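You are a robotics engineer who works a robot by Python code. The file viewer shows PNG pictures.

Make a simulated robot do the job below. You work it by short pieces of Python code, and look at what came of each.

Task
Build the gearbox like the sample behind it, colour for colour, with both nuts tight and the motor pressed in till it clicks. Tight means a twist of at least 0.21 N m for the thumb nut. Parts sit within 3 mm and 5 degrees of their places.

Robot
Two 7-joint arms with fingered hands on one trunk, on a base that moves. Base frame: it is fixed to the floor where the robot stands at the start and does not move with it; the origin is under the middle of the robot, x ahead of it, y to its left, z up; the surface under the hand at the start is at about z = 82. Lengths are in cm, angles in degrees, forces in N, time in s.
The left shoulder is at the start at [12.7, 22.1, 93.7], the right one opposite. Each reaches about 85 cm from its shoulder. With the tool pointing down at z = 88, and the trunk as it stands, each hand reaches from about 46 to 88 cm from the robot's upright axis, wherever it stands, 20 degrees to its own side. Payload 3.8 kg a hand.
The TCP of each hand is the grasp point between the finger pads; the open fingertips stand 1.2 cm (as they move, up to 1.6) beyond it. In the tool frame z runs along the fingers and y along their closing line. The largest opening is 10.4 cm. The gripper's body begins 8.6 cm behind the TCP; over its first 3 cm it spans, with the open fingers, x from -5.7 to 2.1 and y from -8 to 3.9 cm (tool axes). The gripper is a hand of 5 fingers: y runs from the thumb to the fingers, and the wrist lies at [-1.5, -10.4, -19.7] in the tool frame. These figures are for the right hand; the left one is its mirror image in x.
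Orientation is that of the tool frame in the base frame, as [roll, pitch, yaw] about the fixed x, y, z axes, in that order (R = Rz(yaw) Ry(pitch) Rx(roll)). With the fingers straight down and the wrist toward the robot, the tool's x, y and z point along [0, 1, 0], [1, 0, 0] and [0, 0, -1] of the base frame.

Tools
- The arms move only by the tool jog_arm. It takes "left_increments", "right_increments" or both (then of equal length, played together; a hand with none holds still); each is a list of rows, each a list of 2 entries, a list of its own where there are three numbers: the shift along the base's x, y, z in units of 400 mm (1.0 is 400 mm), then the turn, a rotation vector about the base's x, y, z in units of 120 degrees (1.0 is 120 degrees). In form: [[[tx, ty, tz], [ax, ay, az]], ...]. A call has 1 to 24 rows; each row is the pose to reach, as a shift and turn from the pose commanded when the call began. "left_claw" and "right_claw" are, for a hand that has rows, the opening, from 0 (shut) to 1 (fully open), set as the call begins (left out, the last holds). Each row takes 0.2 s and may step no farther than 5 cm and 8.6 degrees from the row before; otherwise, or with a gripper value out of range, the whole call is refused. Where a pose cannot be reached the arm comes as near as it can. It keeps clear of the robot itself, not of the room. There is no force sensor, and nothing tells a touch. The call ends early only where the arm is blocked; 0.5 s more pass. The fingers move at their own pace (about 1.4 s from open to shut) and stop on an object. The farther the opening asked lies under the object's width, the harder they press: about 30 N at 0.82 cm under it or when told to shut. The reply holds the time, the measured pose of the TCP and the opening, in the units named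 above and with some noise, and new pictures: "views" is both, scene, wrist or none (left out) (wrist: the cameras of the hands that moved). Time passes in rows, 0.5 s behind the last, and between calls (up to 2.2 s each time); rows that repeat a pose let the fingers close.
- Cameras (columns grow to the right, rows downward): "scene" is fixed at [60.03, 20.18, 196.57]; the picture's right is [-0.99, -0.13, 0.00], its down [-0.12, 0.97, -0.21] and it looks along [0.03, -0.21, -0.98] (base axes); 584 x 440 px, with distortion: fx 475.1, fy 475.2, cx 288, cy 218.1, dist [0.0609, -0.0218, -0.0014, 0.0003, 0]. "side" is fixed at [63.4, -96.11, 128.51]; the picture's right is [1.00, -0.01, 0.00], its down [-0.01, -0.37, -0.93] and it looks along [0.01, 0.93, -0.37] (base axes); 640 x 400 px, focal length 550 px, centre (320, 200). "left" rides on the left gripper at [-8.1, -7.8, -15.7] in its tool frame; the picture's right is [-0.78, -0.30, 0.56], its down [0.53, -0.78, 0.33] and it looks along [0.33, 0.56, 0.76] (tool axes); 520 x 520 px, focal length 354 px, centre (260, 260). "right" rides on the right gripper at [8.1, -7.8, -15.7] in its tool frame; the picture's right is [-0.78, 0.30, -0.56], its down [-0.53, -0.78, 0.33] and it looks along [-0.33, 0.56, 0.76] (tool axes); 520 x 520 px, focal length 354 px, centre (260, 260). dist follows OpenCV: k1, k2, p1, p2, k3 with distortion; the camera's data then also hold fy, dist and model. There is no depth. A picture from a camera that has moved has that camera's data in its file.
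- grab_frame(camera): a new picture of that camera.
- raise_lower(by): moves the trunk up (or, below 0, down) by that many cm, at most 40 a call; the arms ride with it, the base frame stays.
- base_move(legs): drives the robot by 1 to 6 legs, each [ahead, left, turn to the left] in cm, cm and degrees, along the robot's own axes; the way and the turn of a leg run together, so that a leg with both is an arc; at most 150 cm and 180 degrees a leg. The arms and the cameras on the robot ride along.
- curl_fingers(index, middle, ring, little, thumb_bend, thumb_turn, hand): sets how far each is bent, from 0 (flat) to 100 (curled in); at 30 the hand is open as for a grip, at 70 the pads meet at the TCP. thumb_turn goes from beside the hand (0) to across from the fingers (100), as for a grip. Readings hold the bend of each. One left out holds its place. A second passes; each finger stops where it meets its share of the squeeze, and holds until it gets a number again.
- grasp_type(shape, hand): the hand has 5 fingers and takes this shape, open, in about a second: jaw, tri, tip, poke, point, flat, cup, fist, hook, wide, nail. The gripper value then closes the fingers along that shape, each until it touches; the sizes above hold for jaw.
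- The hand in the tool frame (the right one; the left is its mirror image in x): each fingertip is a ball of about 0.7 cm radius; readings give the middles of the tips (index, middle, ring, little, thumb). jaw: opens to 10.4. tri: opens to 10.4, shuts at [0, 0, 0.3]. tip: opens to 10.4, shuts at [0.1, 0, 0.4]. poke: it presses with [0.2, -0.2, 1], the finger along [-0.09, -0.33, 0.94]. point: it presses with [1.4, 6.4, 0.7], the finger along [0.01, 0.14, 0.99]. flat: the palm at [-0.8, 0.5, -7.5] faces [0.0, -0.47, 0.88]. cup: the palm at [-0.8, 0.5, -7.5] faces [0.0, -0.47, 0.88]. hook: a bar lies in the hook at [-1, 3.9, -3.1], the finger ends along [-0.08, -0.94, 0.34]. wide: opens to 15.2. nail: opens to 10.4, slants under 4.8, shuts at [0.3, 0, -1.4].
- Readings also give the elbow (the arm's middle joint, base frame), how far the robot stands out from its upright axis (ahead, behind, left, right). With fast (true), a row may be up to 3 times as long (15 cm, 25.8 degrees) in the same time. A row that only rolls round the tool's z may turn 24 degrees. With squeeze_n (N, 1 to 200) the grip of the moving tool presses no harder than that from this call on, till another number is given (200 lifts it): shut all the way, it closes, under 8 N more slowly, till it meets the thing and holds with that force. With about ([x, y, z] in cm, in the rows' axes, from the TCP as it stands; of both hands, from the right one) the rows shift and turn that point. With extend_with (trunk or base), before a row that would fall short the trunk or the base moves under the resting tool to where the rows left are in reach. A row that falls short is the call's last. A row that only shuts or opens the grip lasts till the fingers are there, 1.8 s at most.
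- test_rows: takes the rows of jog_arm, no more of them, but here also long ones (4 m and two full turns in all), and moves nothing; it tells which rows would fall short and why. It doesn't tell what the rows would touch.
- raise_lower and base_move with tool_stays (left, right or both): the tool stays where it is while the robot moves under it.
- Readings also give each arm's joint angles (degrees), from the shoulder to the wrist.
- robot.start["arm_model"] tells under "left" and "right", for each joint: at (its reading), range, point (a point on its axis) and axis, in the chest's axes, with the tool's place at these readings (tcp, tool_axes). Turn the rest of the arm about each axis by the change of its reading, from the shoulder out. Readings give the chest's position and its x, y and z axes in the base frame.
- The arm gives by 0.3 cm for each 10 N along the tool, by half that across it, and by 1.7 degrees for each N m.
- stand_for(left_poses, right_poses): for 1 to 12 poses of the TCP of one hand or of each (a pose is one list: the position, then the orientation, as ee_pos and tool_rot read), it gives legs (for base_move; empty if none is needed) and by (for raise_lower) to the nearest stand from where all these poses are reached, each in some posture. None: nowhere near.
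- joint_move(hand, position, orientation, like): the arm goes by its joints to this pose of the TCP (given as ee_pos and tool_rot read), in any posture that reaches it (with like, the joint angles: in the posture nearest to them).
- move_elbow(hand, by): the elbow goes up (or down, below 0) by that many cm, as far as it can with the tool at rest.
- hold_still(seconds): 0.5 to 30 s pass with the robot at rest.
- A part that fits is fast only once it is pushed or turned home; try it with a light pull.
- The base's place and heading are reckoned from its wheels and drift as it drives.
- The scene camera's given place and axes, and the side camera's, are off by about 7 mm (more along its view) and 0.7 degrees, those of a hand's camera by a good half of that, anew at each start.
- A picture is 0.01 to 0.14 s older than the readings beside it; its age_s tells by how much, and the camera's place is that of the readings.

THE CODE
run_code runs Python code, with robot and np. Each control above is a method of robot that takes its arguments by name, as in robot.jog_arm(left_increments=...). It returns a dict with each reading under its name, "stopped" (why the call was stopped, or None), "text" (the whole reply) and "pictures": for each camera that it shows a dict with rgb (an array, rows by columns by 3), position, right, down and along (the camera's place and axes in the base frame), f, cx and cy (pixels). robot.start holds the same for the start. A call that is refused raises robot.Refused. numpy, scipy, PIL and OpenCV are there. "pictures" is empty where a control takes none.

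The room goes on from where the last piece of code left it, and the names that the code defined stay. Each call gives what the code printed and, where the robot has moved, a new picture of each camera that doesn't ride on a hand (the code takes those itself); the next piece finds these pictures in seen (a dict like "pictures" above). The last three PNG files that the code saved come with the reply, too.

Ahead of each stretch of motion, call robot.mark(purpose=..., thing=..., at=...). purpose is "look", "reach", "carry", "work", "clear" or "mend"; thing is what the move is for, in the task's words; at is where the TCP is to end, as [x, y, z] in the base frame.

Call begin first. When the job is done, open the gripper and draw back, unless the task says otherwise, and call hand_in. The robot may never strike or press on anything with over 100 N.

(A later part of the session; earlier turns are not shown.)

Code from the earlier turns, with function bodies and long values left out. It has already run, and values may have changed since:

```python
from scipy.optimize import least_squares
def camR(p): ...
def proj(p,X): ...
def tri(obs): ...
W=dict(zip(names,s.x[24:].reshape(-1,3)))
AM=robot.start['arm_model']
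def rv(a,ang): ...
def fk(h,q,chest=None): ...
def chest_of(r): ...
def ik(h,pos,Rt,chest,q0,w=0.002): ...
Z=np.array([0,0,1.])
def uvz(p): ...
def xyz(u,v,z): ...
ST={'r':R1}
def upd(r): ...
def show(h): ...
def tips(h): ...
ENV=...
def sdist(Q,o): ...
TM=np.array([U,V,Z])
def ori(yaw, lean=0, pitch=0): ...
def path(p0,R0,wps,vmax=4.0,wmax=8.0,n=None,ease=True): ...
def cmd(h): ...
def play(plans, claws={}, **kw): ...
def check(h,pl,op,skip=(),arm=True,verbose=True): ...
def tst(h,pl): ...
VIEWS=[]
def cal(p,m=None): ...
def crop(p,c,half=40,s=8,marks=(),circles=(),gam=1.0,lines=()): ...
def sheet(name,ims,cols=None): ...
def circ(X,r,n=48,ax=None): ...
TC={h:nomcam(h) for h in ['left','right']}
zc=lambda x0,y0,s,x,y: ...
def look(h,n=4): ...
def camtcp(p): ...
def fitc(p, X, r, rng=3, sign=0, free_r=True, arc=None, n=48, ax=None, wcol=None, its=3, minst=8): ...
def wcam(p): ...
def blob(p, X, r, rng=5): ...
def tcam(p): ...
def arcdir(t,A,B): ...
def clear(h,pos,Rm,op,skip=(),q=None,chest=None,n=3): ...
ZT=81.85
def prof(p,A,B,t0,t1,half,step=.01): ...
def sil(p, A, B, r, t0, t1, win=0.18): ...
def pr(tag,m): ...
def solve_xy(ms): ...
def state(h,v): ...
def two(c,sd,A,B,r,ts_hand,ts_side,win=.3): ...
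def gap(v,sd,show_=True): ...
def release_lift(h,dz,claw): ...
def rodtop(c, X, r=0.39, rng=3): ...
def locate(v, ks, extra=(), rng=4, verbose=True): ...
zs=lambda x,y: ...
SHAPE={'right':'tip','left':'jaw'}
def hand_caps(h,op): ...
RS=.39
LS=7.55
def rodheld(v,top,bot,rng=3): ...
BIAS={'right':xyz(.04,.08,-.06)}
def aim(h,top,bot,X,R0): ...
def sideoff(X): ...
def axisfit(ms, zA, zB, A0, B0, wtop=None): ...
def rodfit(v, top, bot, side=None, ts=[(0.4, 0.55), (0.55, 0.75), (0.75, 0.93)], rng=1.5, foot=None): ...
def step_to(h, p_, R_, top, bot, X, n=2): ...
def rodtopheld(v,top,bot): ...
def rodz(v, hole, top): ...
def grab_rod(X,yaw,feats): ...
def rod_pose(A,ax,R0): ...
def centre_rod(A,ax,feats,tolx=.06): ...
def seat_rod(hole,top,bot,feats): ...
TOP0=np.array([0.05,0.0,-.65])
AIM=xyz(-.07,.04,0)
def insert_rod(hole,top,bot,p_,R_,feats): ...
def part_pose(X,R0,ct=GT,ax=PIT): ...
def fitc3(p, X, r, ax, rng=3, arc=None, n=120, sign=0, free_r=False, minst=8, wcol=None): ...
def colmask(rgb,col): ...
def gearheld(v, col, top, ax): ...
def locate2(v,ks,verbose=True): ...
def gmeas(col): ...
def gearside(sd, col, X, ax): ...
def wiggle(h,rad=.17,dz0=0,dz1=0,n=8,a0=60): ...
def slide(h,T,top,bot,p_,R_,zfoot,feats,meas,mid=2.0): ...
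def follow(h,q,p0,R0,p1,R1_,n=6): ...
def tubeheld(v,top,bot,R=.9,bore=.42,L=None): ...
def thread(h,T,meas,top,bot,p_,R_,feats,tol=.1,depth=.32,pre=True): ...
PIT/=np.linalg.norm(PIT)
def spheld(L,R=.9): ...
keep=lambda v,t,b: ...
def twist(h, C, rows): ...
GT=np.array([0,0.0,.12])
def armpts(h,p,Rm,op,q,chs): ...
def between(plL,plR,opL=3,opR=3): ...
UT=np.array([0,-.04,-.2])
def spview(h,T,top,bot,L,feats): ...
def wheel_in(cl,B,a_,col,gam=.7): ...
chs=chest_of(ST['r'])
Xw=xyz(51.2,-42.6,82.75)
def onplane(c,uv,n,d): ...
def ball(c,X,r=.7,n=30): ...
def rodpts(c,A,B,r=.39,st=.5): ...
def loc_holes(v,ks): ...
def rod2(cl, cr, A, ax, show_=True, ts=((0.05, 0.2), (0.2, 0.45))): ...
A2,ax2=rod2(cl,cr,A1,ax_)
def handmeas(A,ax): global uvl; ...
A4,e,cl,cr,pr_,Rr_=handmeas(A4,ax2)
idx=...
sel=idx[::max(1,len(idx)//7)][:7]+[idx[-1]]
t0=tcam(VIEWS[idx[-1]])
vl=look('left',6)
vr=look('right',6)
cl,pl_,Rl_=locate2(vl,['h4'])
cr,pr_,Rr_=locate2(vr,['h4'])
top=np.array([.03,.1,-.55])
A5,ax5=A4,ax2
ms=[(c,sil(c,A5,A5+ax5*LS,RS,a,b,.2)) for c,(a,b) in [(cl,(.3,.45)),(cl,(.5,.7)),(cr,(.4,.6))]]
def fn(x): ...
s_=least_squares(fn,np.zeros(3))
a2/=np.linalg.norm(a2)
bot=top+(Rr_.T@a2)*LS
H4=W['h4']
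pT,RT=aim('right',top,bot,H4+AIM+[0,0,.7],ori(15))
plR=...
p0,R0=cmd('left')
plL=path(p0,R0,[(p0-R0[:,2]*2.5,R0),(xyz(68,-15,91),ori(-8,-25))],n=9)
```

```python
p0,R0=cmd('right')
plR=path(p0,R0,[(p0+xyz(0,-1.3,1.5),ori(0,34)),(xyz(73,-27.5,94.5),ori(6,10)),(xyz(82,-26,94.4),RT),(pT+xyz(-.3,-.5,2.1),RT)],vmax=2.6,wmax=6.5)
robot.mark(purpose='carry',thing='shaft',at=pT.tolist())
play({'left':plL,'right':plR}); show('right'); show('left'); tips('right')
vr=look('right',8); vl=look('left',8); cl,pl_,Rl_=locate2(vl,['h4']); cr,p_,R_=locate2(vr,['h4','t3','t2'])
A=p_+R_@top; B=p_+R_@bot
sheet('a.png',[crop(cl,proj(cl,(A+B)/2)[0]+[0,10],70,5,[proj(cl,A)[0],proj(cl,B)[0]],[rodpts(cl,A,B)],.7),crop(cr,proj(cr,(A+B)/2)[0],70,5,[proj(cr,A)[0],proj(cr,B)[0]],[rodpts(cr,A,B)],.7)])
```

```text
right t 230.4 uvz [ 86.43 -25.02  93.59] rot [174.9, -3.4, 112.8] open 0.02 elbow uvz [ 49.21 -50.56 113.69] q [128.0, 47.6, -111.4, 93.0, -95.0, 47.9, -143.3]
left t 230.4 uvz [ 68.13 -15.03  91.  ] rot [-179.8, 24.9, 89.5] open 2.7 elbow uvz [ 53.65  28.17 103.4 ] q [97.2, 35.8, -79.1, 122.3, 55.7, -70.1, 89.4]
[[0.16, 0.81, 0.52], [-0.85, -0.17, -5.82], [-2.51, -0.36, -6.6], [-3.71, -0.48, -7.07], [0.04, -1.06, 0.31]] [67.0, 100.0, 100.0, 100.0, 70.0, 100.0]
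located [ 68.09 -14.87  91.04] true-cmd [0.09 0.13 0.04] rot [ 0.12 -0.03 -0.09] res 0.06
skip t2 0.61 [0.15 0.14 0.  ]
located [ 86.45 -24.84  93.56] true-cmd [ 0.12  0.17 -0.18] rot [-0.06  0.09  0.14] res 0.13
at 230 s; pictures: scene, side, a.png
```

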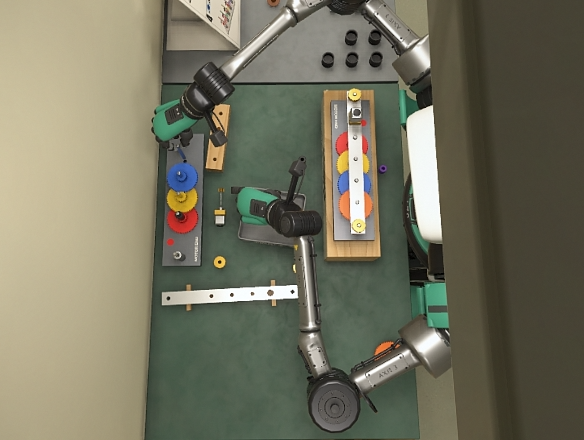

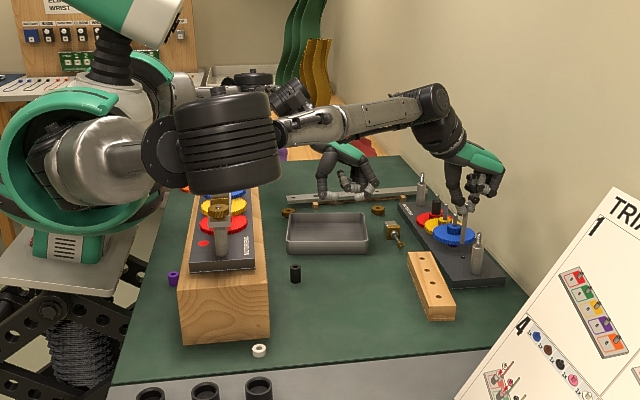

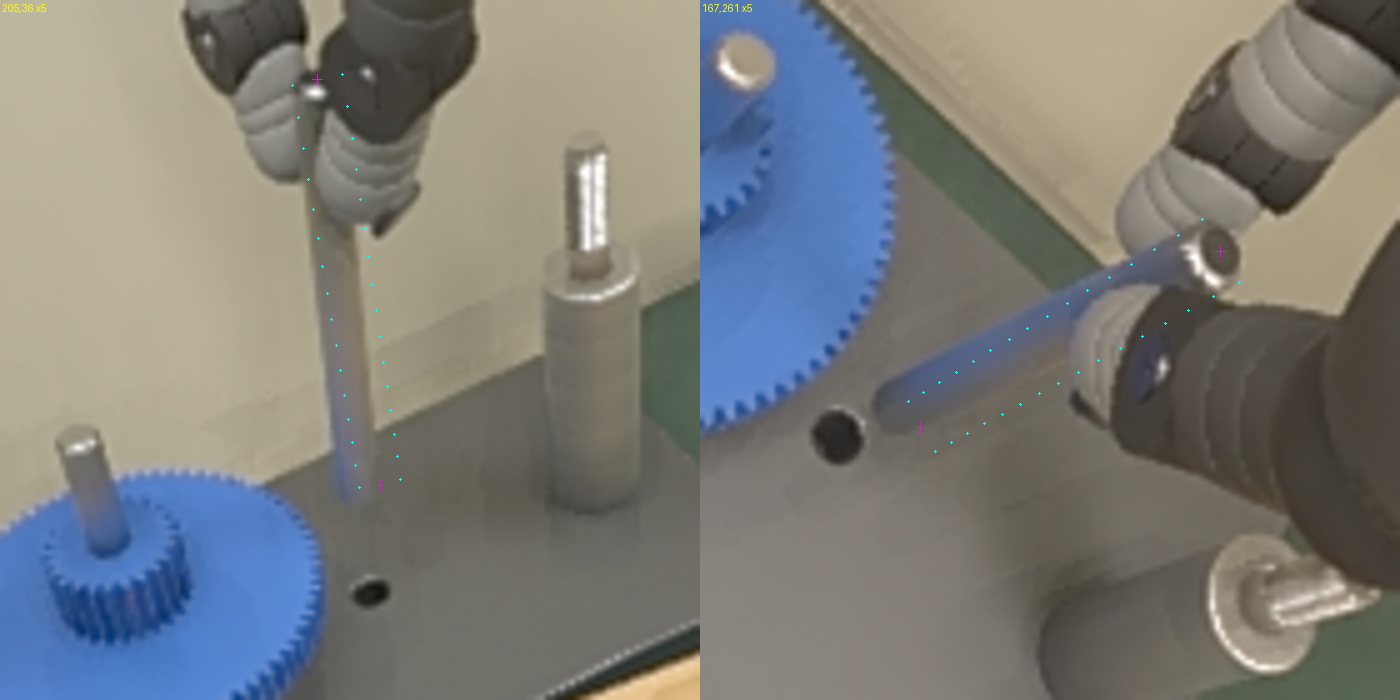

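```python
def rodstereo(cl,cr,A,B,p_,R_,win=.15):
    for it in range(2):
        ax=(B-A)/np.linalg.norm(B-A)
        f=fitc(cr,A+ax*.1,RS,rng=2,free_r=False,arc=(arcdir(cr,B,A),105),minst=3,ax=ax); uvr=proj(cr,f['X']-ax*.1)[0]
        ms=[sil(cl,A,B,RS,a,b,win) for a,b in [(.4,.6),(.6,.8),(.8,.96)]]+[sil(cr,A,B,RS,a,b,win) for a,b in [(.45,.7),(.7,.93)]]
        def fn(x):
            A2=A+x[:3]; a2=ax+x[3:]; a2/=np.linalg.norm(a2)
            return np.r_[(proj(cr,A2)[0]-uvr)/.4,[(m['n']@(A2+a2*LS*m['t']-m['X'])-m['d'])/.025 for m in ms],(R_.T@(A2-p_))[2]/.05-ZT/.05,x[3:]/.05]
        s_=least_squares(fn,np.zeros(6),loss='soft_l1',f_scale=1.5); A=A+s_.x[:3]; ax=ax+s_.x[3:]; ax/=np.linalg.norm(ax); B=A+ax*LS
    print('res',np.round(s_.fun,1),[round(float(m['r']),2) for m in ms])
    sheet('a.png',[crop(cl,proj(cl,B)[0]+[0,-20],44,8,[proj(cl,A)[0],proj(cl,B)[0]],[rodpts(cl,A,B),proj(cl,circ(B-ax*.1,RS,20,ax))],.7),crop(cr,proj(cr,(A+B)/2)[0],50,7,[proj(cr,A)[0],proj(cr,B)[0]],[rodpts(cr,A,B),proj(cr,circ(B-ax*.1,RS,20,ax))],.7)])
    return R_.T@(A-p_),R_.T@(B-p_)
B,res=tri([(cl,zc(205,36,5,354,492)),(cr,zc(167,261,5,200,406))]); A,res2=tri([(cl,zc(205,36,5,315,82)),(cr,zc(167,261,5,514,256))])
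print(uvz(A),uvz(B),res,res2,np.linalg.norm(A-B),R_.T@(A-p_),R_.T@(B-p_))
ZT=-.52
top,bot=rodstereo(cl,cr,A,B,p_,R_); print(top,bot)
tg=step_to('right',p_,R_,top,bot,H4+[0,0,.3]); p0,R0=cmd('right')
play({'right':path(p0,R0,[(tg[0]+[0,0,1.3],tg[1]),tg],n=4)})
vr=look('right',8); vl=look('left',8); cl,pl_,Rl_=locate2(vl,['h4'],verbose=False); cr,p_,R_=locate2(vr,['t3'])
top,bot=rodstereo(cl,cr,p_+R_@top,p_+R_@bot,p_,R_); print(top,bot,uvz(p_+R_@top-H4),uvz(p_+R_@bot-H4))
```

```text
[ 86.36 -24.76  94.17] [ 86.5  -24.36  86.66] [array([ 0.6, -0.1]), array([-0.4, -0.7])] [array([ 0.4, -0. ]), array([-0.3, -0.4])] 7.524045720858362 [ 0.14 -0.01 -0.6 ] [ 0.04 -0.45  6.91]
res [ 0.   0.1 -0.3 -0.7  1.5  0.4 -0.9 -0.  -0.2  0.1  0. ] [0.38, 0.39, 0.39, 0.38, 0.38]
[ 0.06  0.08 -0.52] [ 0.04 -0.48  7.01]
located [ 86.81 -24.61  91.22] true-cmd [ 0.11  0.07 -0.16] rot [0.05 0.05 0.16] res 0.02
res [-0.2 -0.2  0.9  0.6 -0.2 -0.4 -0.4 -0.1 -0.7  0.2  0. ] [0.38, 0.39, 0.37, 0.39, 0.38]
[ 0.04  0.08 -0.53] [ 0.37 -0.86  6.96] [ 0.   -0.11  7.87] [-0.46  0.14  0.34]
at 232 s; pictures: scene, side, a.png
```

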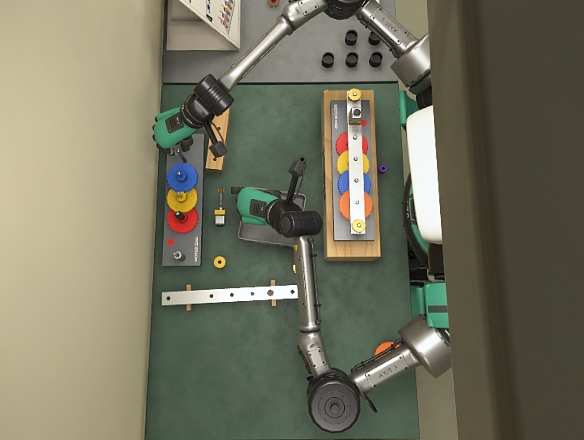

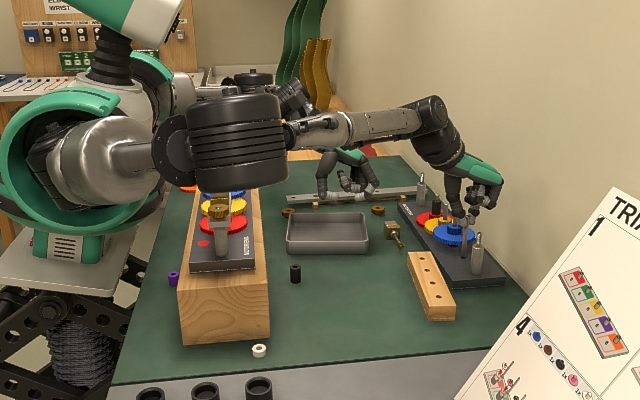

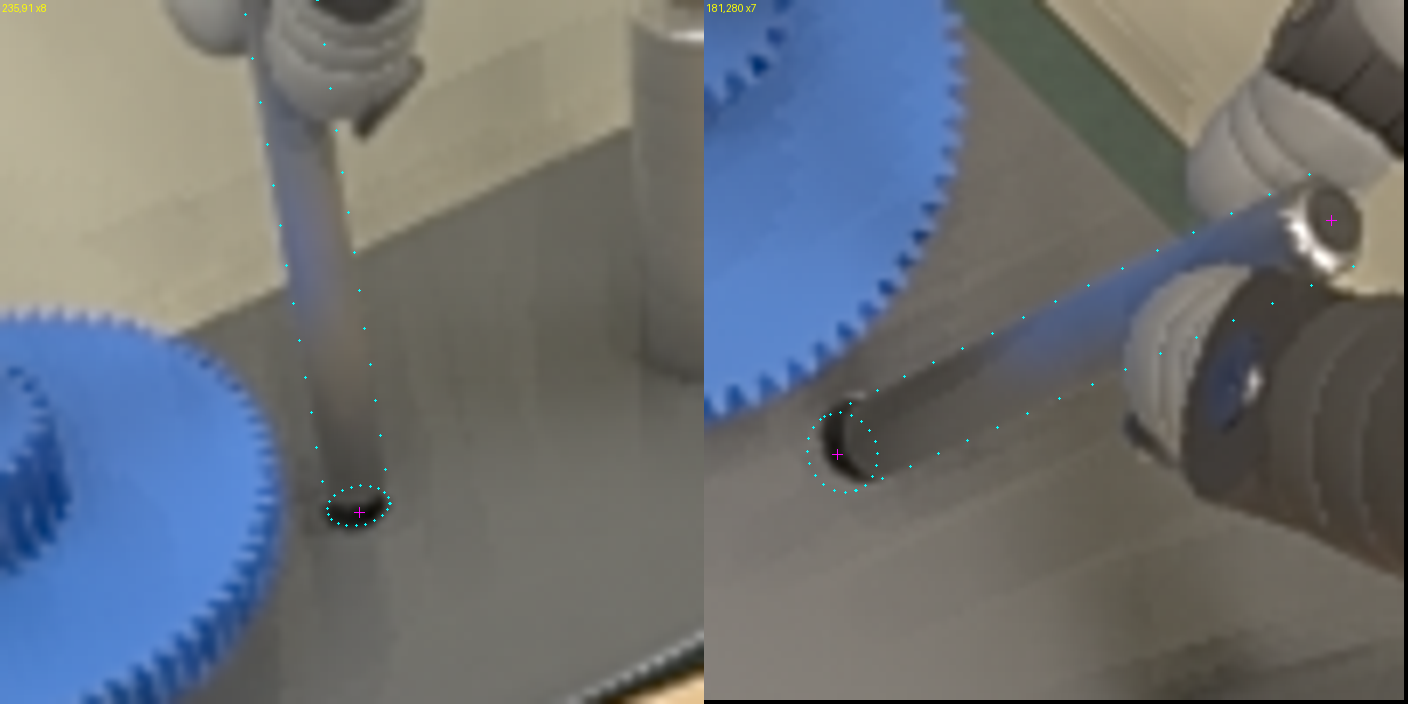

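```python
top=np.array([.05,.08,-.53]); bot=np.array([.04,-.48,7.0])
top,bot,im=rodfit(vr,top,bot); A=p_+R_@top; B=p_+R_@bot; print(uvz(A-H4),uvz(B-H4),uvz(AIM))
sheet('a.png',[crop(cl,proj(cl,H4)[0]+[0,-5],22,16,[proj(cl,B)[0]],[proj(cl,circ(B+[0,0,.1],RS,20)),proj(cl,circ(H4,.4,40))],.6),crop(cr,proj(cr,H4)[0]+[5,0],22,16,[proj(cr,B)[0]],[proj(cr,circ(B+[0,0,.1],RS,20)),proj(cr,circ(H4,.4,40))],.6)])
```

```text
top [ 0.04  0.07 -0.53] foot [ 0.07 -0.53  7.  ] tilt [ 0.24 -4.56] peaks [(np.float64(-0.18), np.float64(5.68)), (np.float64(0.0), np.float64(3.29))]
[-0.01 -0.12  7.87] [-0.06 -0.06  0.33] [-0.07  0.04  0.  ]
at 232 s; pictures: a.png
```

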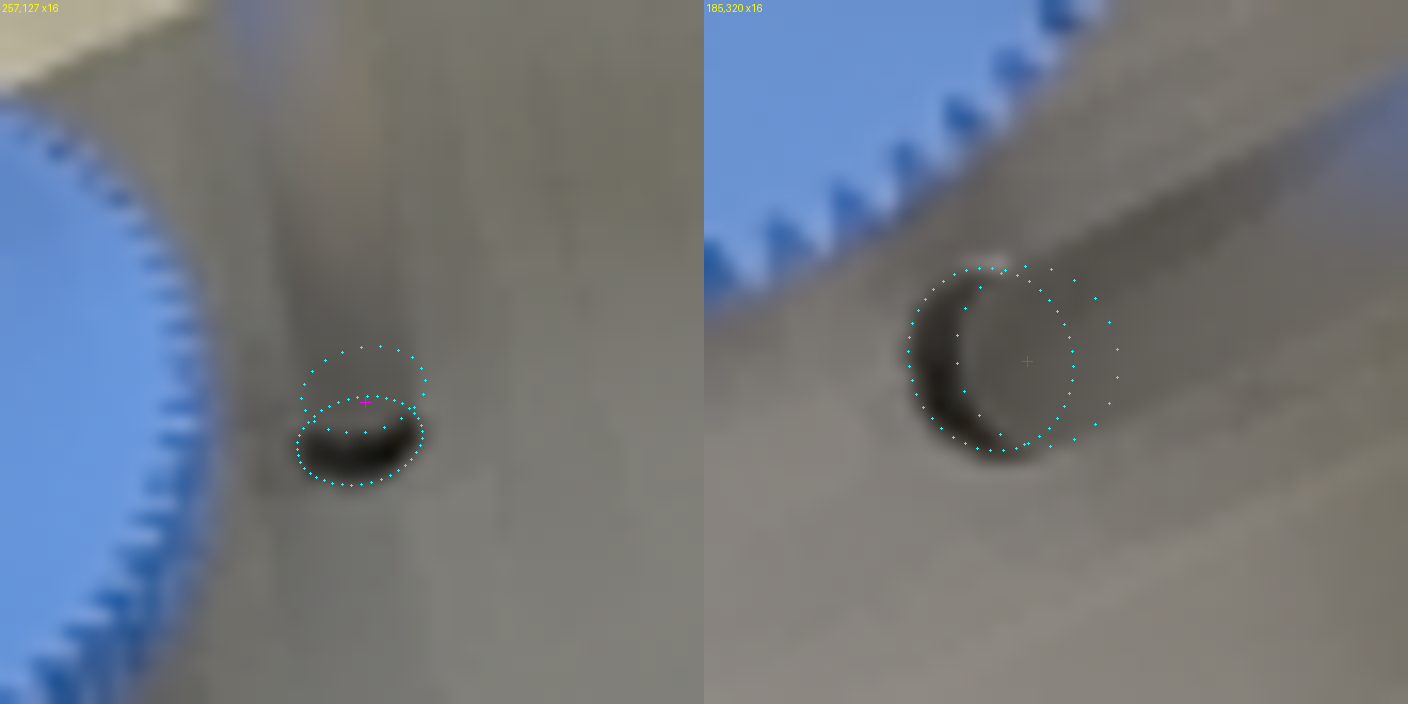

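```python
p0,R0=cmd('right')
play({'right':[(p0+xyz(0,.01,-z),R0) for z in np.linspace(.12,.68,6)]})
vr=look('right',6); cr,p_,R_=locate2(vr,['t3']); tn=rodtopheld(vr,top,bot); print('top now',tn,'was',top); A=p_+R_@top; B=p_+R_@bot; print(uvz(A-H4),uvz(B-H4))
vl=look('left',6); cl['rgb']=vl['rgb']
sheet('a.png',[crop(cl,proj(cl,H4)[0]+[0,-15],32,11,[],[],.6),crop(cr,proj(cr,(A+B)/2)[0],50,7,[proj(cr,A)[0]],[proj(cr,circ(H4,.4,20))],.6)])
ST['last']=(p_,R_)
```

```text
located [ 86.86 -24.61  90.61] true-cmd [ 0.16  0.06 -0.1 ] rot [0.11 0.05 0.11] res 0.02
top now [ 0.05  0.07 -0.53] was [ 0.04  0.07 -0.53]
[ 0.04 -0.12  7.26] [-0.01 -0.05 -0.29]
at 233 s; pictures: scene, side, a.png
```

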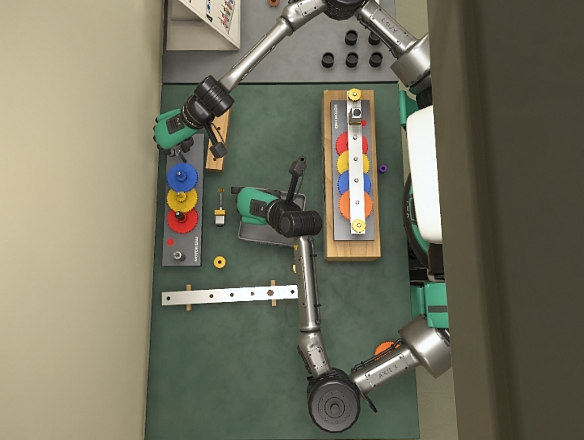

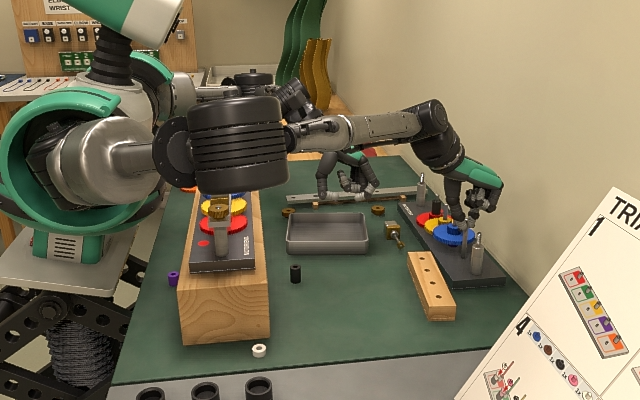

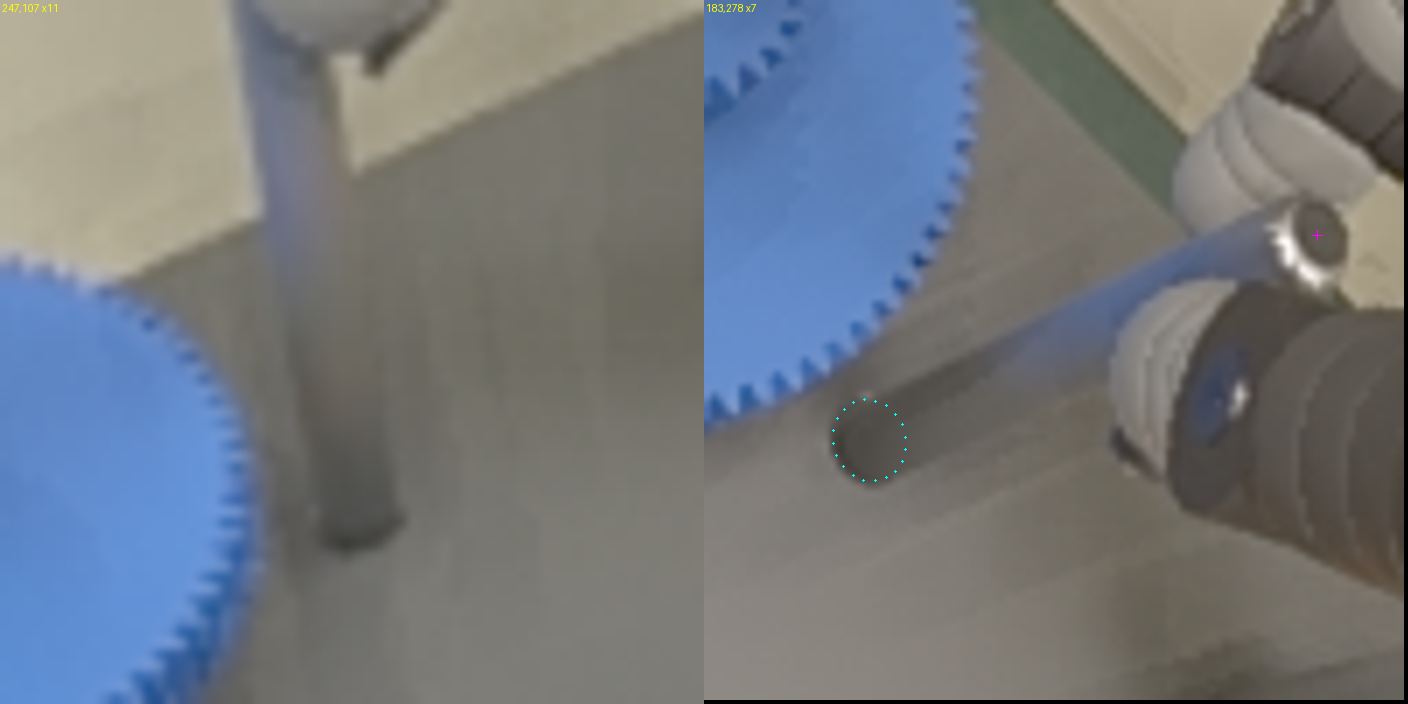

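```python
_loc=locate
def seat4():
    H=H4; p_,R_=ST['last']; A=p_+R_@top; d=(H-A)*[1,1,0]*.7; dz=(A-H)[2]-6.1+.12
    robot.mark(purpose='work',thing='shaft',at=(H+[0,0,5.5]).tolist())
    p0,R0=cmd('right'); play({'right':[(p0+d+[0,0,-dz*k],R0) for k in [.12,.3,.52,.74,.9,1]]})
    v=look('right'); c,p_,R_=locate2(v,['t3','t2']); tn=rodtopheld(v,top,bot); hz=(p_+R_@tn-H)[2]; print('top over plate',hz,tn)
    if hz>6.3: return False
    robot.mark(purpose='clear',thing='shaft',at=(H+[0,0,8]).tolist())
    play({'right':[cmd('right')]},{'right':.2}); tips('right')
    v=look('right',6); c,p_,R_=locate2(v,['t3','t2']); f=rodtop(c,H+[0,0,6.1]); print('standing',uvz(f['X']-H))
    W['t4']=H+[0,0,6.11]; q=uvz(H); ENV['t4']=(q[0],q[1],.4,80,89.98)
    cl['rgb']=look('left',6)['rgb']
    sheet('a.png',[crop(cl,proj(cl,W['t4'])[0]+[-20,10],50,7,[proj(cl,W['t4'])[0],proj(cl,W['t3'])[0]],[],.6),crop(c,f['uv']+[-15,5],50,7,[f['uv']],[f['pts']],.7)])
    return True
print(seat4())
```

```text
skip t2 0.42 [0.01 0.05 0.  ]
located [ 86.7  -24.58  89.46] true-cmd [0.03 0.01 0.03] rot [0.02 0.12 0.1 ] res 0.01
top over plate 6.111448951558671 [-0.01  0.09 -0.53]
[[0.01, 1.73, 0.47], [-0.92, -0.48, -4.93], [-2.52, -0.63, -5.78], [-3.71, -0.88, -6.42], [0.01, -1.89, 0.28]] [61.0, 94.0, 97.0, 98.0, 61.0, 100.0]
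skip t2 0.35 [-0.01 -0.03  0.  ]
located [ 86.83 -24.59  89.27] true-cmd [ 0.15 -0.01 -0.16] rot [0.12 0.04 0.14] res 0.01
standing [ 0.07 -0.06  6.1 ]
True
at 236 s; pictures: scene, side, a.png
```

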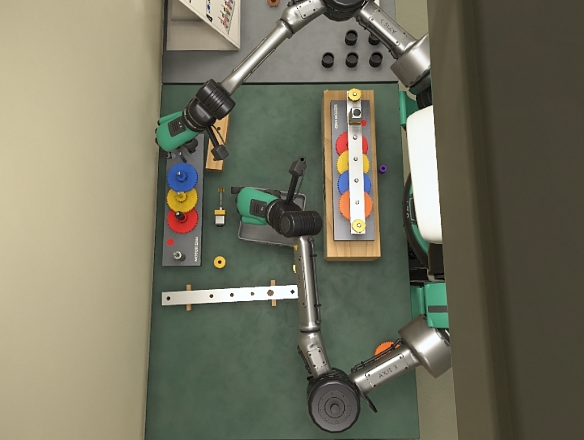

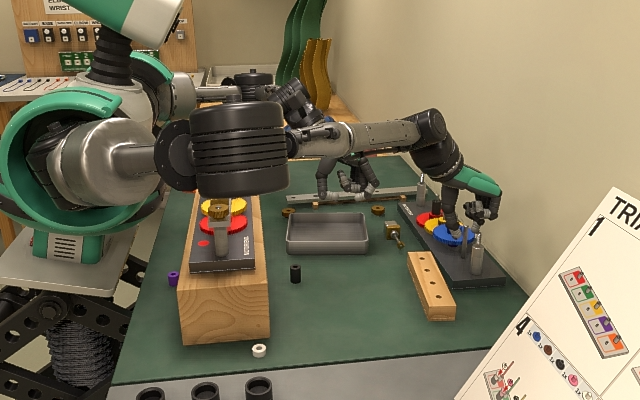

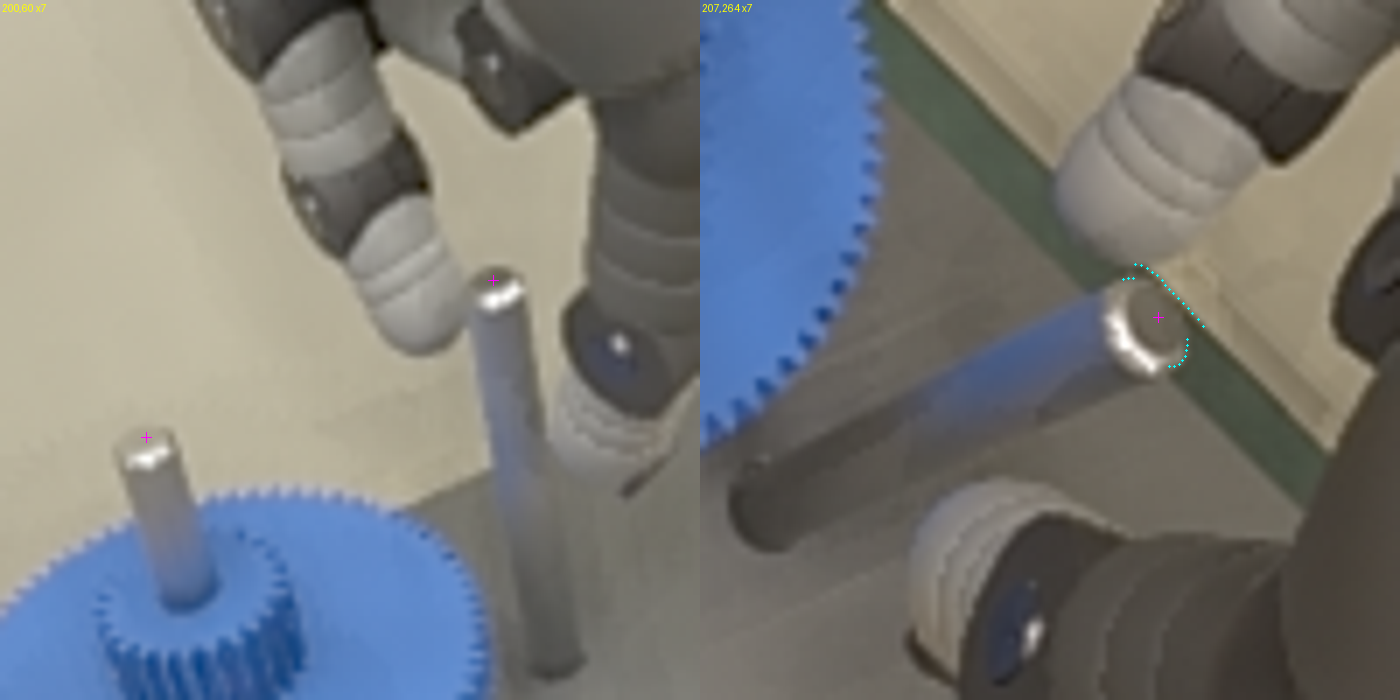

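```python
s=robot.start; print(s['chest position'],s['chest axes'],s['trunk travel left (down, up)'])
def isch(o):
    return isinstance(o,tuple) and len(o)==2 and hasattr(o[0],'shape') and o[0].shape==(3,) and hasattr(o[1],'shape') and o[1].shape==(3,3)
for k,o in list(globals().items()):
    if isch(o) and o[0][2]>95 and abs(o[1][2,2]-1)<.2: print(k,o[0],o[1][0])
    if isinstance(o,dict) and 'chest position' in o: print(k,o['chest position'],o['chest axes'][0],o['trunk travel left (down, up)'],o['robot x, y, heading'],o['stands out'])
    if callable(o) and 'chest' in k.lower(): print('fn',k)
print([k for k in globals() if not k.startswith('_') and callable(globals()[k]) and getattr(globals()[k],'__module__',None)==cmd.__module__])
for h in ['left','right']:
    P=np.array(AM[h]['point']); print(h,P,np.linalg.norm(P[3]-P[1]),np.linalg.norm(P[5]-P[3]))
```

```text
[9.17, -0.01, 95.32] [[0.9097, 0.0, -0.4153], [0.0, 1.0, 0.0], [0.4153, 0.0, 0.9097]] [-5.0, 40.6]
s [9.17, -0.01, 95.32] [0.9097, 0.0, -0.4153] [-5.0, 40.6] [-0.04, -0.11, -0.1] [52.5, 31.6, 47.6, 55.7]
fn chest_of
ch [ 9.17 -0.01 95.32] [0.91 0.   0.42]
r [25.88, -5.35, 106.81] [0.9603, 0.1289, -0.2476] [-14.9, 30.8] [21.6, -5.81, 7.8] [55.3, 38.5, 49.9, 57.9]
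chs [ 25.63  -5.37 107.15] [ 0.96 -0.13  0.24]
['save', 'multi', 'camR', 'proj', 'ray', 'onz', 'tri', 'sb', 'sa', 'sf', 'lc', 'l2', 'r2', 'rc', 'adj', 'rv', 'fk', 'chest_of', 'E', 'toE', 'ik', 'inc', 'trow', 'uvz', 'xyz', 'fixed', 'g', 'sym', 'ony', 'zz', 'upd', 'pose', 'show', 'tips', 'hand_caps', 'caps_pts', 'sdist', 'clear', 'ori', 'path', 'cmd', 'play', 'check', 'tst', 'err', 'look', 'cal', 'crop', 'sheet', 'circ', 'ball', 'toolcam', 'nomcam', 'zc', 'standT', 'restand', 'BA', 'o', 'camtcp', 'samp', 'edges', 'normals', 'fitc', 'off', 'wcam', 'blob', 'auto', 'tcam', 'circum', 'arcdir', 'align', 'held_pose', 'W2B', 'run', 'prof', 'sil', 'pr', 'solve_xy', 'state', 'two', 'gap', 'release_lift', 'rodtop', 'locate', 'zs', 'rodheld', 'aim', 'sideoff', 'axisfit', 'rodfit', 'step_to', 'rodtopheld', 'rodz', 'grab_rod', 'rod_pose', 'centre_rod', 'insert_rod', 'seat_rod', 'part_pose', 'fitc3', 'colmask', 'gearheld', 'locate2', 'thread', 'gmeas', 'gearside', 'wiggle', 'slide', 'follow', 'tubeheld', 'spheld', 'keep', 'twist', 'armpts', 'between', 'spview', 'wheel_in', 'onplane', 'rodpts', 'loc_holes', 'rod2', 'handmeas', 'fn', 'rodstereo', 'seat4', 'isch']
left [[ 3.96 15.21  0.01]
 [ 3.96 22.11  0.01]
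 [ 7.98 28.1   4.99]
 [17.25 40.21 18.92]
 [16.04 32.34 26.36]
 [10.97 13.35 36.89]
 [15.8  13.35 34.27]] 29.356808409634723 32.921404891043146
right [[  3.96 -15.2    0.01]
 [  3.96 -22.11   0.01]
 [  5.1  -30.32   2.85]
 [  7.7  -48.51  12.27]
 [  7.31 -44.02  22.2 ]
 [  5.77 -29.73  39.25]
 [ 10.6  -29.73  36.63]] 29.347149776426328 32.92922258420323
at 236 s; pictures: none, as the robot has not moved
```

```python
for j4 in [2,15,25,40,60,120,135,144]:
    q=np.array(AM['left']['at'],float); q[3]=j4; J=fk('left',q)[2]; print(j4,round(np.linalg.norm(J[5]-J[1]),1),end='; ')
print()
def chest_at(u,v,hd,lift):
    pit=np.radians(np.interp(lift,[0,10,20,25],[24.5,14.2,4,0])); x=-3.3+30*np.sin(pit); z=68+lift+30*np.cos(pit)
    Rz=rv(Z,np.radians(7.55+hd)); return (xyz(u,v,0)+Rz@np.array([x,0,z]),Rz@rv([0,1,0],pit))
print(chest_at(20.6,-8.6,.25,10),chs)
def best(h,X,ct,ch,yaws,leans=(0,),pitches=(0,),op=3,skip=(),seeds=None,nb=3,minc=.4):
    out=[]
    seeds=seeds or ([[100,20,-90,90,60,-65,40],[120,70,-100,125,90,-80,0]] if h=='left' else [[125,50,-112,95,-105,60,-120],[140,95,-115,130,-105,85,-100]])
    for yaw in yaws:
        for lean in leans:
            for pitch in pitches:
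                Rg=ori(yaw,lean,pitch); pg=X-Rg@np.array(ct)
                if clear(h,pg,Rg,op,skip)[0][0]<minc: continue
                wr=pg+Rg@np.array([1.5 if h=='left' else -1.5,-10.4,-19.7]); sh=ch[0]+ch[1]@np.array(AM[h]['point'][1]); d=np.linalg.norm(wr-sh)
                if d>62 or d<19: continue
                for s_ in seeds:
                    q,e=ik(h,pg,Rg,ch,np.array(s_,float))
                    if e<.05:
                        cc=clear(h,pg,Rg,op,skip,q,ch)[0]; lo,hi=np.array(AM[h]['range']).T; mg=np.min(np.minimum(q-lo,hi-q))
                        out.append((round(float(min(mg,15)-(abs(lean)+abs(pitch))*.3+min(cc[0],1)*10),1),yaw,lean,pitch,cc,round(d,1),np.round(q).astype(int).tolist())); break
    return sorted(out,reverse=True)[:nb]
for st in [(14,-10,0,20),(14,-14,-8,20)]:
    ch2=chest_at(*st); print('STAND',st)
    print(' ora pick',best('left',W['ora'],GT,ch2,range(-150,1,30),op=4,skip=('ora','oraw','table'),nb=2))
    print(' ora place',best('left',W['t4']+[0,0,2.6],GT,ch2,range(-60,31,15),op=2,skip=('t4',),nb=2))
    print(' wh2 pick',best('right',Xw,[0,0,.5],ch2,range(-30,46,15),(0,10,20),(0,10),op=2.8,skip=('wh2','table'),nb=2))
    print(' wh2 place',best('right',W['t3']+[0,0,1.5],[0,0,.5],ch2,range(-30,46,15),op=2,skip=('t3',),nb=2))
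    print(' pur2 L',best('left',W['pur2'],UT,ch2,range(-120,-59,15),(0,-10,10,20,30),(0,),op=2.8,skip=('pur2','table'),nb=2))
    print(' pur2 R',best('right',W['pur2'],UT,ch2,list(range(-120,-59,15))+[60,75,90],(0,-20,-10,10,20,30),(0,),op=2.8,skip=('pur2','table'),nb=2))
```

```text
2 62.1; 15 62.2; 25 61.8; 40 60.3; 60 56.7; 120 36.3; 135 29.4; 144 25.0; 
(array([ 25.57,  -5.27, 107.08]), array([[ 0.96, -0.14,  0.24],
       [ 0.13,  0.99,  0.03],
       [-0.25,  0.  ,  0.97]])) (array([ 25.63,  -5.37, 107.15]), array([[ 0.96, -0.13,  0.24],
       [ 0.13,  0.99,  0.03],
       [-0.24,  0.  ,  0.97]]))
STAND (14, -10, 0, 20)
 ora pick [(25.0, -90, 0, 0, (18.68, 'block', 'index'), np.float64(34.5), [97, 108, -118, 124, 114, -62, -88]), (25.0, -120, 0, 0, (18.84, 'block', 'middle'), np.float64(36.9), [89, 96, -110, 118, 116, -75, -108])]
 ora place []
 wh2 pick [(22.0, 0, 10, 0, (1.54, 'sbridge', 'cam'), np.float64(32.4), [105, 101, -130, 129, -132, 34, -131]), (20.3, 15, 0, 0, (0.53, 'block', 'index'), np.float64(32.3), [104, 99, -128, 129, -129, 35, -149])]
 wh2 place [(25.0, 0, 0, 0, (3.0, 'wall', 'middle'), np.float64(61.0), [94, 7, -107, 35, -97, 48, -144]), (25.0, -15, 0, 0, (3.07, 'wall', 'index'), np.float64(61.5), [94, 2, -111, 29, -101, 54, -127])]
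 pur2 L [(14.8, -75, 30, 0, (0.88, 'block', 'little'), np.float64(32.7), [84, 3, -118, 128, 17, -79, 57]), (14.7, -60, 30, 0, (0.87, 'block', 'ring'), np.float64(34.8), [84, -5, -117, 123, 23, -91, 70])]
 pur2 R [(18.1, -120, 20, 0, (1.1, 'sbridge', 'cam'), np.float64(34.1), [113, 1, -133, 125, -75, 81, 56]), (17.9, -105, 20, 0, (1.76, 'block', 'thumb'), np.float64(31.7), [106, 5, -130, 130, -90, 91, 53])]
STAND (14, -14, -8, 20)
 ora pick [(25.0, -90, 0, 0, (18.68, 'block', 'index'), np.float64(35.7), [103, 126, -120, 121, 112, -73, -95]), (25.0, -120, 0, 0, (18.84, 'block', 'middle'), np.float64(37.4), [97, 113, -117, 117, 113, -82, -114])]
 ora place []
 wh2 pick [(22.0, 15, 10, 0, (1.85, 'block', 'index'), np.float64(35.4), [107, 79, -132, 122, -117, 27, -146]), (22.0, 0, 10, 0, (1.54, 'sbridge', 'cam'), np.float64(33.2), [103, 80, -129, 127, -140, 35, -113])]
 wh2 place []
 pur2 L [(10.6, -60, 30, 0, (0.87, 'block', 'ring'), np.float64(30.3), [84, 6, -120, 133, 19, -97, 74]), (6.3, -75, 30, 0, (0.88, 'block', 'little'), np.float64(28.2), [83, 16, -121, 138, 11, -84, 60])]
 pur2 R [(20.6, -90, 10, 0, (0.86, 'sbridge', 'cam'), np.float64(34.6), [106, -3, -124, 124, -91, 92, 28]), (17.3, -75, 10, 0, (1.37, 'block', 'index'), np.float64(32.1), [95, 5, -120, 129, -108, 105, 18])]
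at 236 s; pictures: none, as the robot has not moved
```

```python
chs=chest_of(ST['r']); SHAPE['right']='tri'; SHAPE['left']='tri'
for r_ in best('right',Xw,[0,0,.5],chs,range(-40,41,10),(5,10,15,20,25),(-10,0,10),op=2.8,skip=('wh2','table'),nb=8,seeds=[[135,110,-115,135,-100,60,-140]],minc=.6): print('wh2',r_)
for r_ in best('right',Xw,[0,0,.5],chs,range(-180,-99,10),(-15,-20,-25,-30),(-10,0,10),op=2.8,skip=('wh2','table'),nb=4,seeds=[[145,85,-140,120,-65,105,0]],minc=.6): print('wh2',r_)
for r_ in best('left',W['ora'],GT,chs,range(-190,-89,15),(0,10,-10),(0,-10),op=4,skip=('ora','oraw','table'),nb=4,seeds=[[100,90,-110,135,110,-85,-110]]): print('ora',r_)
for r_ in best('left',W['blk1'],[0,0,-.5],chs,range(-130,-59,10),(0,),(0,),op=2.9,skip=('blk1','table'),nb=4): print('blk1',r_)
SHAPE['right']='tip'; SHAPE['left']='nail'
```

```text
wh2 (4.5, 30, 10, -10, (0.73, 'block', 'index'), np.float64(26.6), [39, 142, -69, 141, -159, -27, -111])
wh2 (3.2, 30, 15, -10, (0.9, 'block', 'index'), np.float64(28.2), [39, 140, -69, 138, -162, -31, -104])
wh2 (-0.3, 0, 20, 10, (0.66, 'cups', 'little'), np.float64(26.1), [127, 135, -111, 142, -89, 70, -168])
wh2 (4.8, -180, -30, 0, (1.28, 'block', 'little'), np.float64(39.0), [145, 95, -138, 113, -57, 111, 16])
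wh2 (3.6, -170, -30, 0, (1.34, 'block', 'little'), np.float64(39.2), [145, 89, -140, 113, -57, 112, 8])
wh2 (3.5, -180, -30, 10, (1.21, 'block', 'little'), np.float64(36.3), [144, 105, -131, 120, -62, 109, 18])
wh2 (3.4, -180, -25, 0, (0.69, 'block', 'little'), np.float64(38.1), [146, 93, -138, 116, -59, 111, 21])
ora (13.0, -130, 0, -10, (17.04, 'block', 'upper'), np.float64(27.9), [103, 120, -99, 138, 127, -101, -110])
ora (12.6, -115, 0, -10, (17.04, 'block', 'upper'), np.float64(27.7), [103, 127, -98, 138, 129, -95, -105])
ora (12.5, -145, 0, -10, (17.04, 'block', 'upper'), np.float64(27.6), [104, 113, -99, 139, 125, -106, -115])
ora (11.6, -115, -10, -10, (17.04, 'block', 'upper'), np.float64(28.6), [101, 120, -98, 136, 129, -97, -94])
blk1 (25.0, -110, 0, 0, (2.03, 'block', 'index'), np.float64(44.5), [87, 12, -77, 100, 91, -68, -27])
blk1 (25.0, -120, 0, 0, (1.6, 'block', 'index'), np.float64(46.3), [85, 9, -75, 95, 95, -74, -39])
blk1 (25.0, -130, 0, 0, (1.26, 'block', 'index'), np.float64(48.2), [84, 6, -73, 90, 98, -80, -50])
blk1 (22.9, -100, 0, 0, (0.79, 'sbridge', 'cam'), np.float64(42.8), [90, 15, -81, 104, 87, -63, -14])
at 236 s; pictures: none, as the robot has not moved
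```

```python
KT=np.array([0,-.04,-.15])
GL,RL=part_pose(W['blk1'],ori(-112),KT); GL=GL-BIAS['left']
robot.mark(purpose='reach',thing='black spacer',at=GL.tolist())
upd(robot.grasp_type(shape='tri',hand='left')); SHAPE['left']='tri'
p0,R0=cmd('right')
plR=path(p0,R0,[(p0+[0,0,2],R0),(p0+xyz(-1,-.5,5),R0),(xyz(79,-34,97),ori(8)),(xyz(64,-46,97),ori(3,8))],vmax=3.2)
p0,R0=cmd('left')
plL=path(p0,R0,[(xyz(63,-20,91.5),ori(-60,-8)),(GL+xyz(.6,0,4.5),ori(-105)),(GL+[0,0,2.3],RL)],vmax=3)
check('right',plR,2.1); check('left',plL,[10,9,8,7,6,5,4,3]); between(plL,plR,5,2); print(len(plR),len(plL)); tst('right',plR); tst('left',plL)
```

```text
rows 12 ik err 0.0 q end [ 145.  106. -106.  126.  -90.   78. -158.] worst [(0.97, 't4', 'index', 0), (3.55, 't4', 'index', 1), (4.7, 'studB', 'index', 2)]
rows 15 ik err 0.0 q end [ 92.  13. -78. 100.  98. -67. -29.] worst [(1.55, 'blk1', 'thumb', 14), (2.36, 'block', 'index', 13), (3.31, 'block', 'index', 12)]
between arms (7.4, 'index', 'cam', 0)
12 15
every row is in reach
every row is in reach
at 237 s; pictures: scene, side
```

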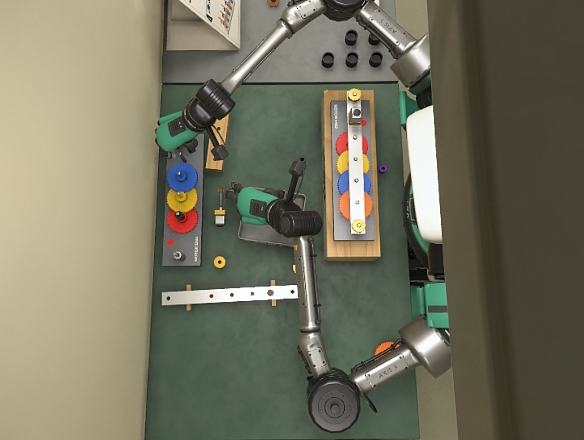

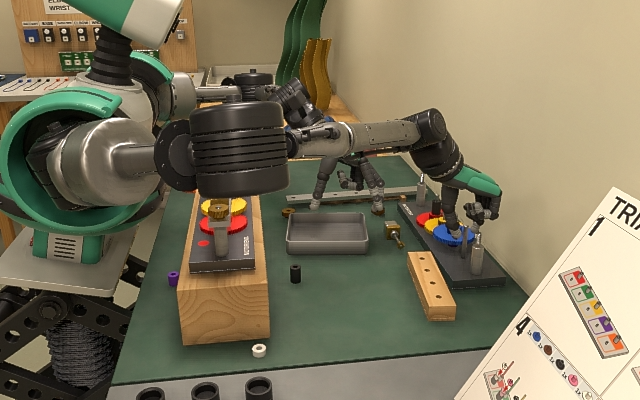

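```python
play({'left':plL,'right':plR},{'left':.29},squeeze_n=8); show('left'); show('right')
def hovmeas(h,X,r,target,Rg):
    v=look(h,6); c=wcam(v); p_,R_=camtcp(v); t=cal(TC[h]); Rm=camR(c).T@camR(t); pt=c['position']-Rm@t['position']
    f=fitc(c,blob(c,X,r,8),r,sign=1,rng=1.5,minst=2); print('part',uvz(f['X']),'was',uvz(X),'r',round(f['r'],3),'rms',round(f['rms'],2),'tcp-cmd',uvz(pt-cmd(h)[0]))
    return v,c,f,pt,Rm
v,c,f,pt,Rm=hovmeas('left',W['blk1'],.42,GL,RL)
sheet('a.png',[crop(c,f['uv']+[-10,-10],60,6,[f['uv']],[f['pts'],proj(c,circ(f['X'],.9,30)),proj(c,circ(f['X']*[1,1,0]+[0,0,81.87],.9,30))],.5)])
```

```text
left t 240.2 uvz [ 57.92 -24.62  86.9 ] rot [178.2, 0.1, -14.6] open 2.94 elbow uvz [ 57.32  17.03 101.16] q [93.1, 12.5, -79.0, 98.7, 99.3, -65.9, -30.3]
right t 240.2 uvz [ 64.13 -46.17  96.78] rot [-179.7, -8.2, 100.6] open 2.19 elbow uvz [ 25.59 -59.46 101.78] q [148.4, 105.8, -109.4, 125.3, -90.8, 78.6, -158.4]
part [ 57.7 -24.2  84.6] was [ 57.85 -24.44  84.6 ] r 0.438 rms 0.13 tcp-cmd [ 0.12  0.19 -0.04]
at 240 s; pictures: scene, side, a.png
```

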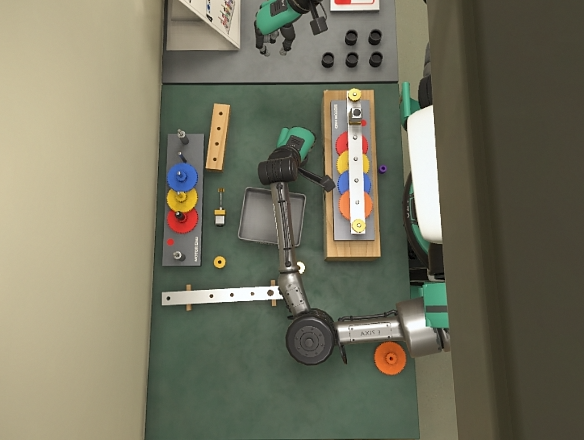

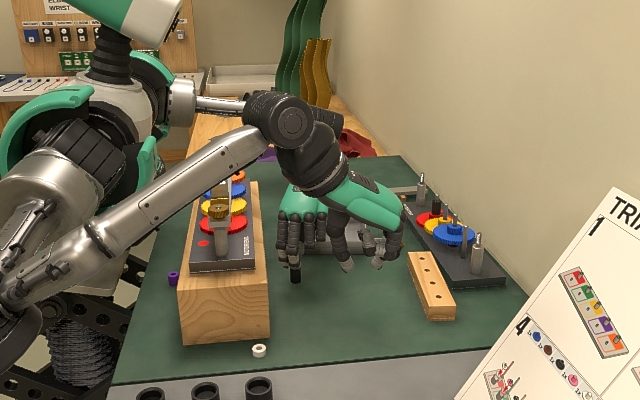

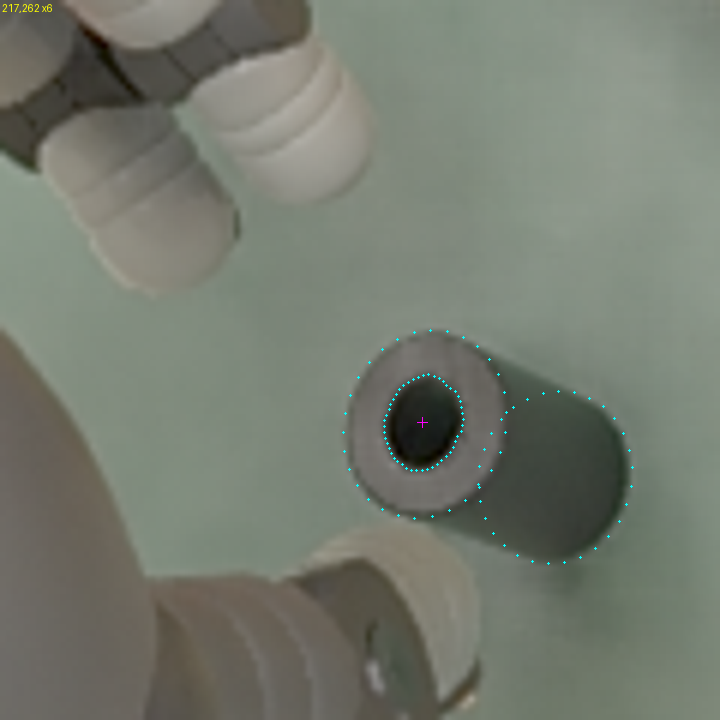

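```python
p0,R0=cmd('left'); tg=p0+(f['X']-Rm@KT)-pt
play({'left':path(p0,R0,[(np.r_[tg[:2],p0[2]-1.1],R0),(tg,R0)],n=3)})
v=look('left',4); t=tcam(v); f2=fitc(t,blob(t,KT,.42,5),.42,sign=1,rng=1.5,minst=2); print('in tool',f2['X'])
if np.abs(f2['X'][:2]-KT[:2]).max()<.25:
    play({'left':[cmd('left')]},{'left':0},squeeze_n=8); tips('left')
    v=look('left',6); topL,botL,im=spheld(2.7)(v,f2['X'],f2['X']+PIT*2.7); sheet('a.png',[im])
```

```text
in tool [ 0.11 -0.01 -0.15]
[[-0.94, 1.1, 0.43], [0.88, 1.33, 0.34], [2.44, -0.71, -5.63], [3.58, -0.85, -6.38], [0.03, -1.35, 0.34]] [67.0, 66.0, 96.0, 97.0, 66.0, 100.0]
top [ 0.09  0.16 -0.15] foot [0.04 0.07 2.55] tilt [-1.08 -1.84] rms 0.27 0.08 14
at 242 s; pictures: scene, side, a.png
```

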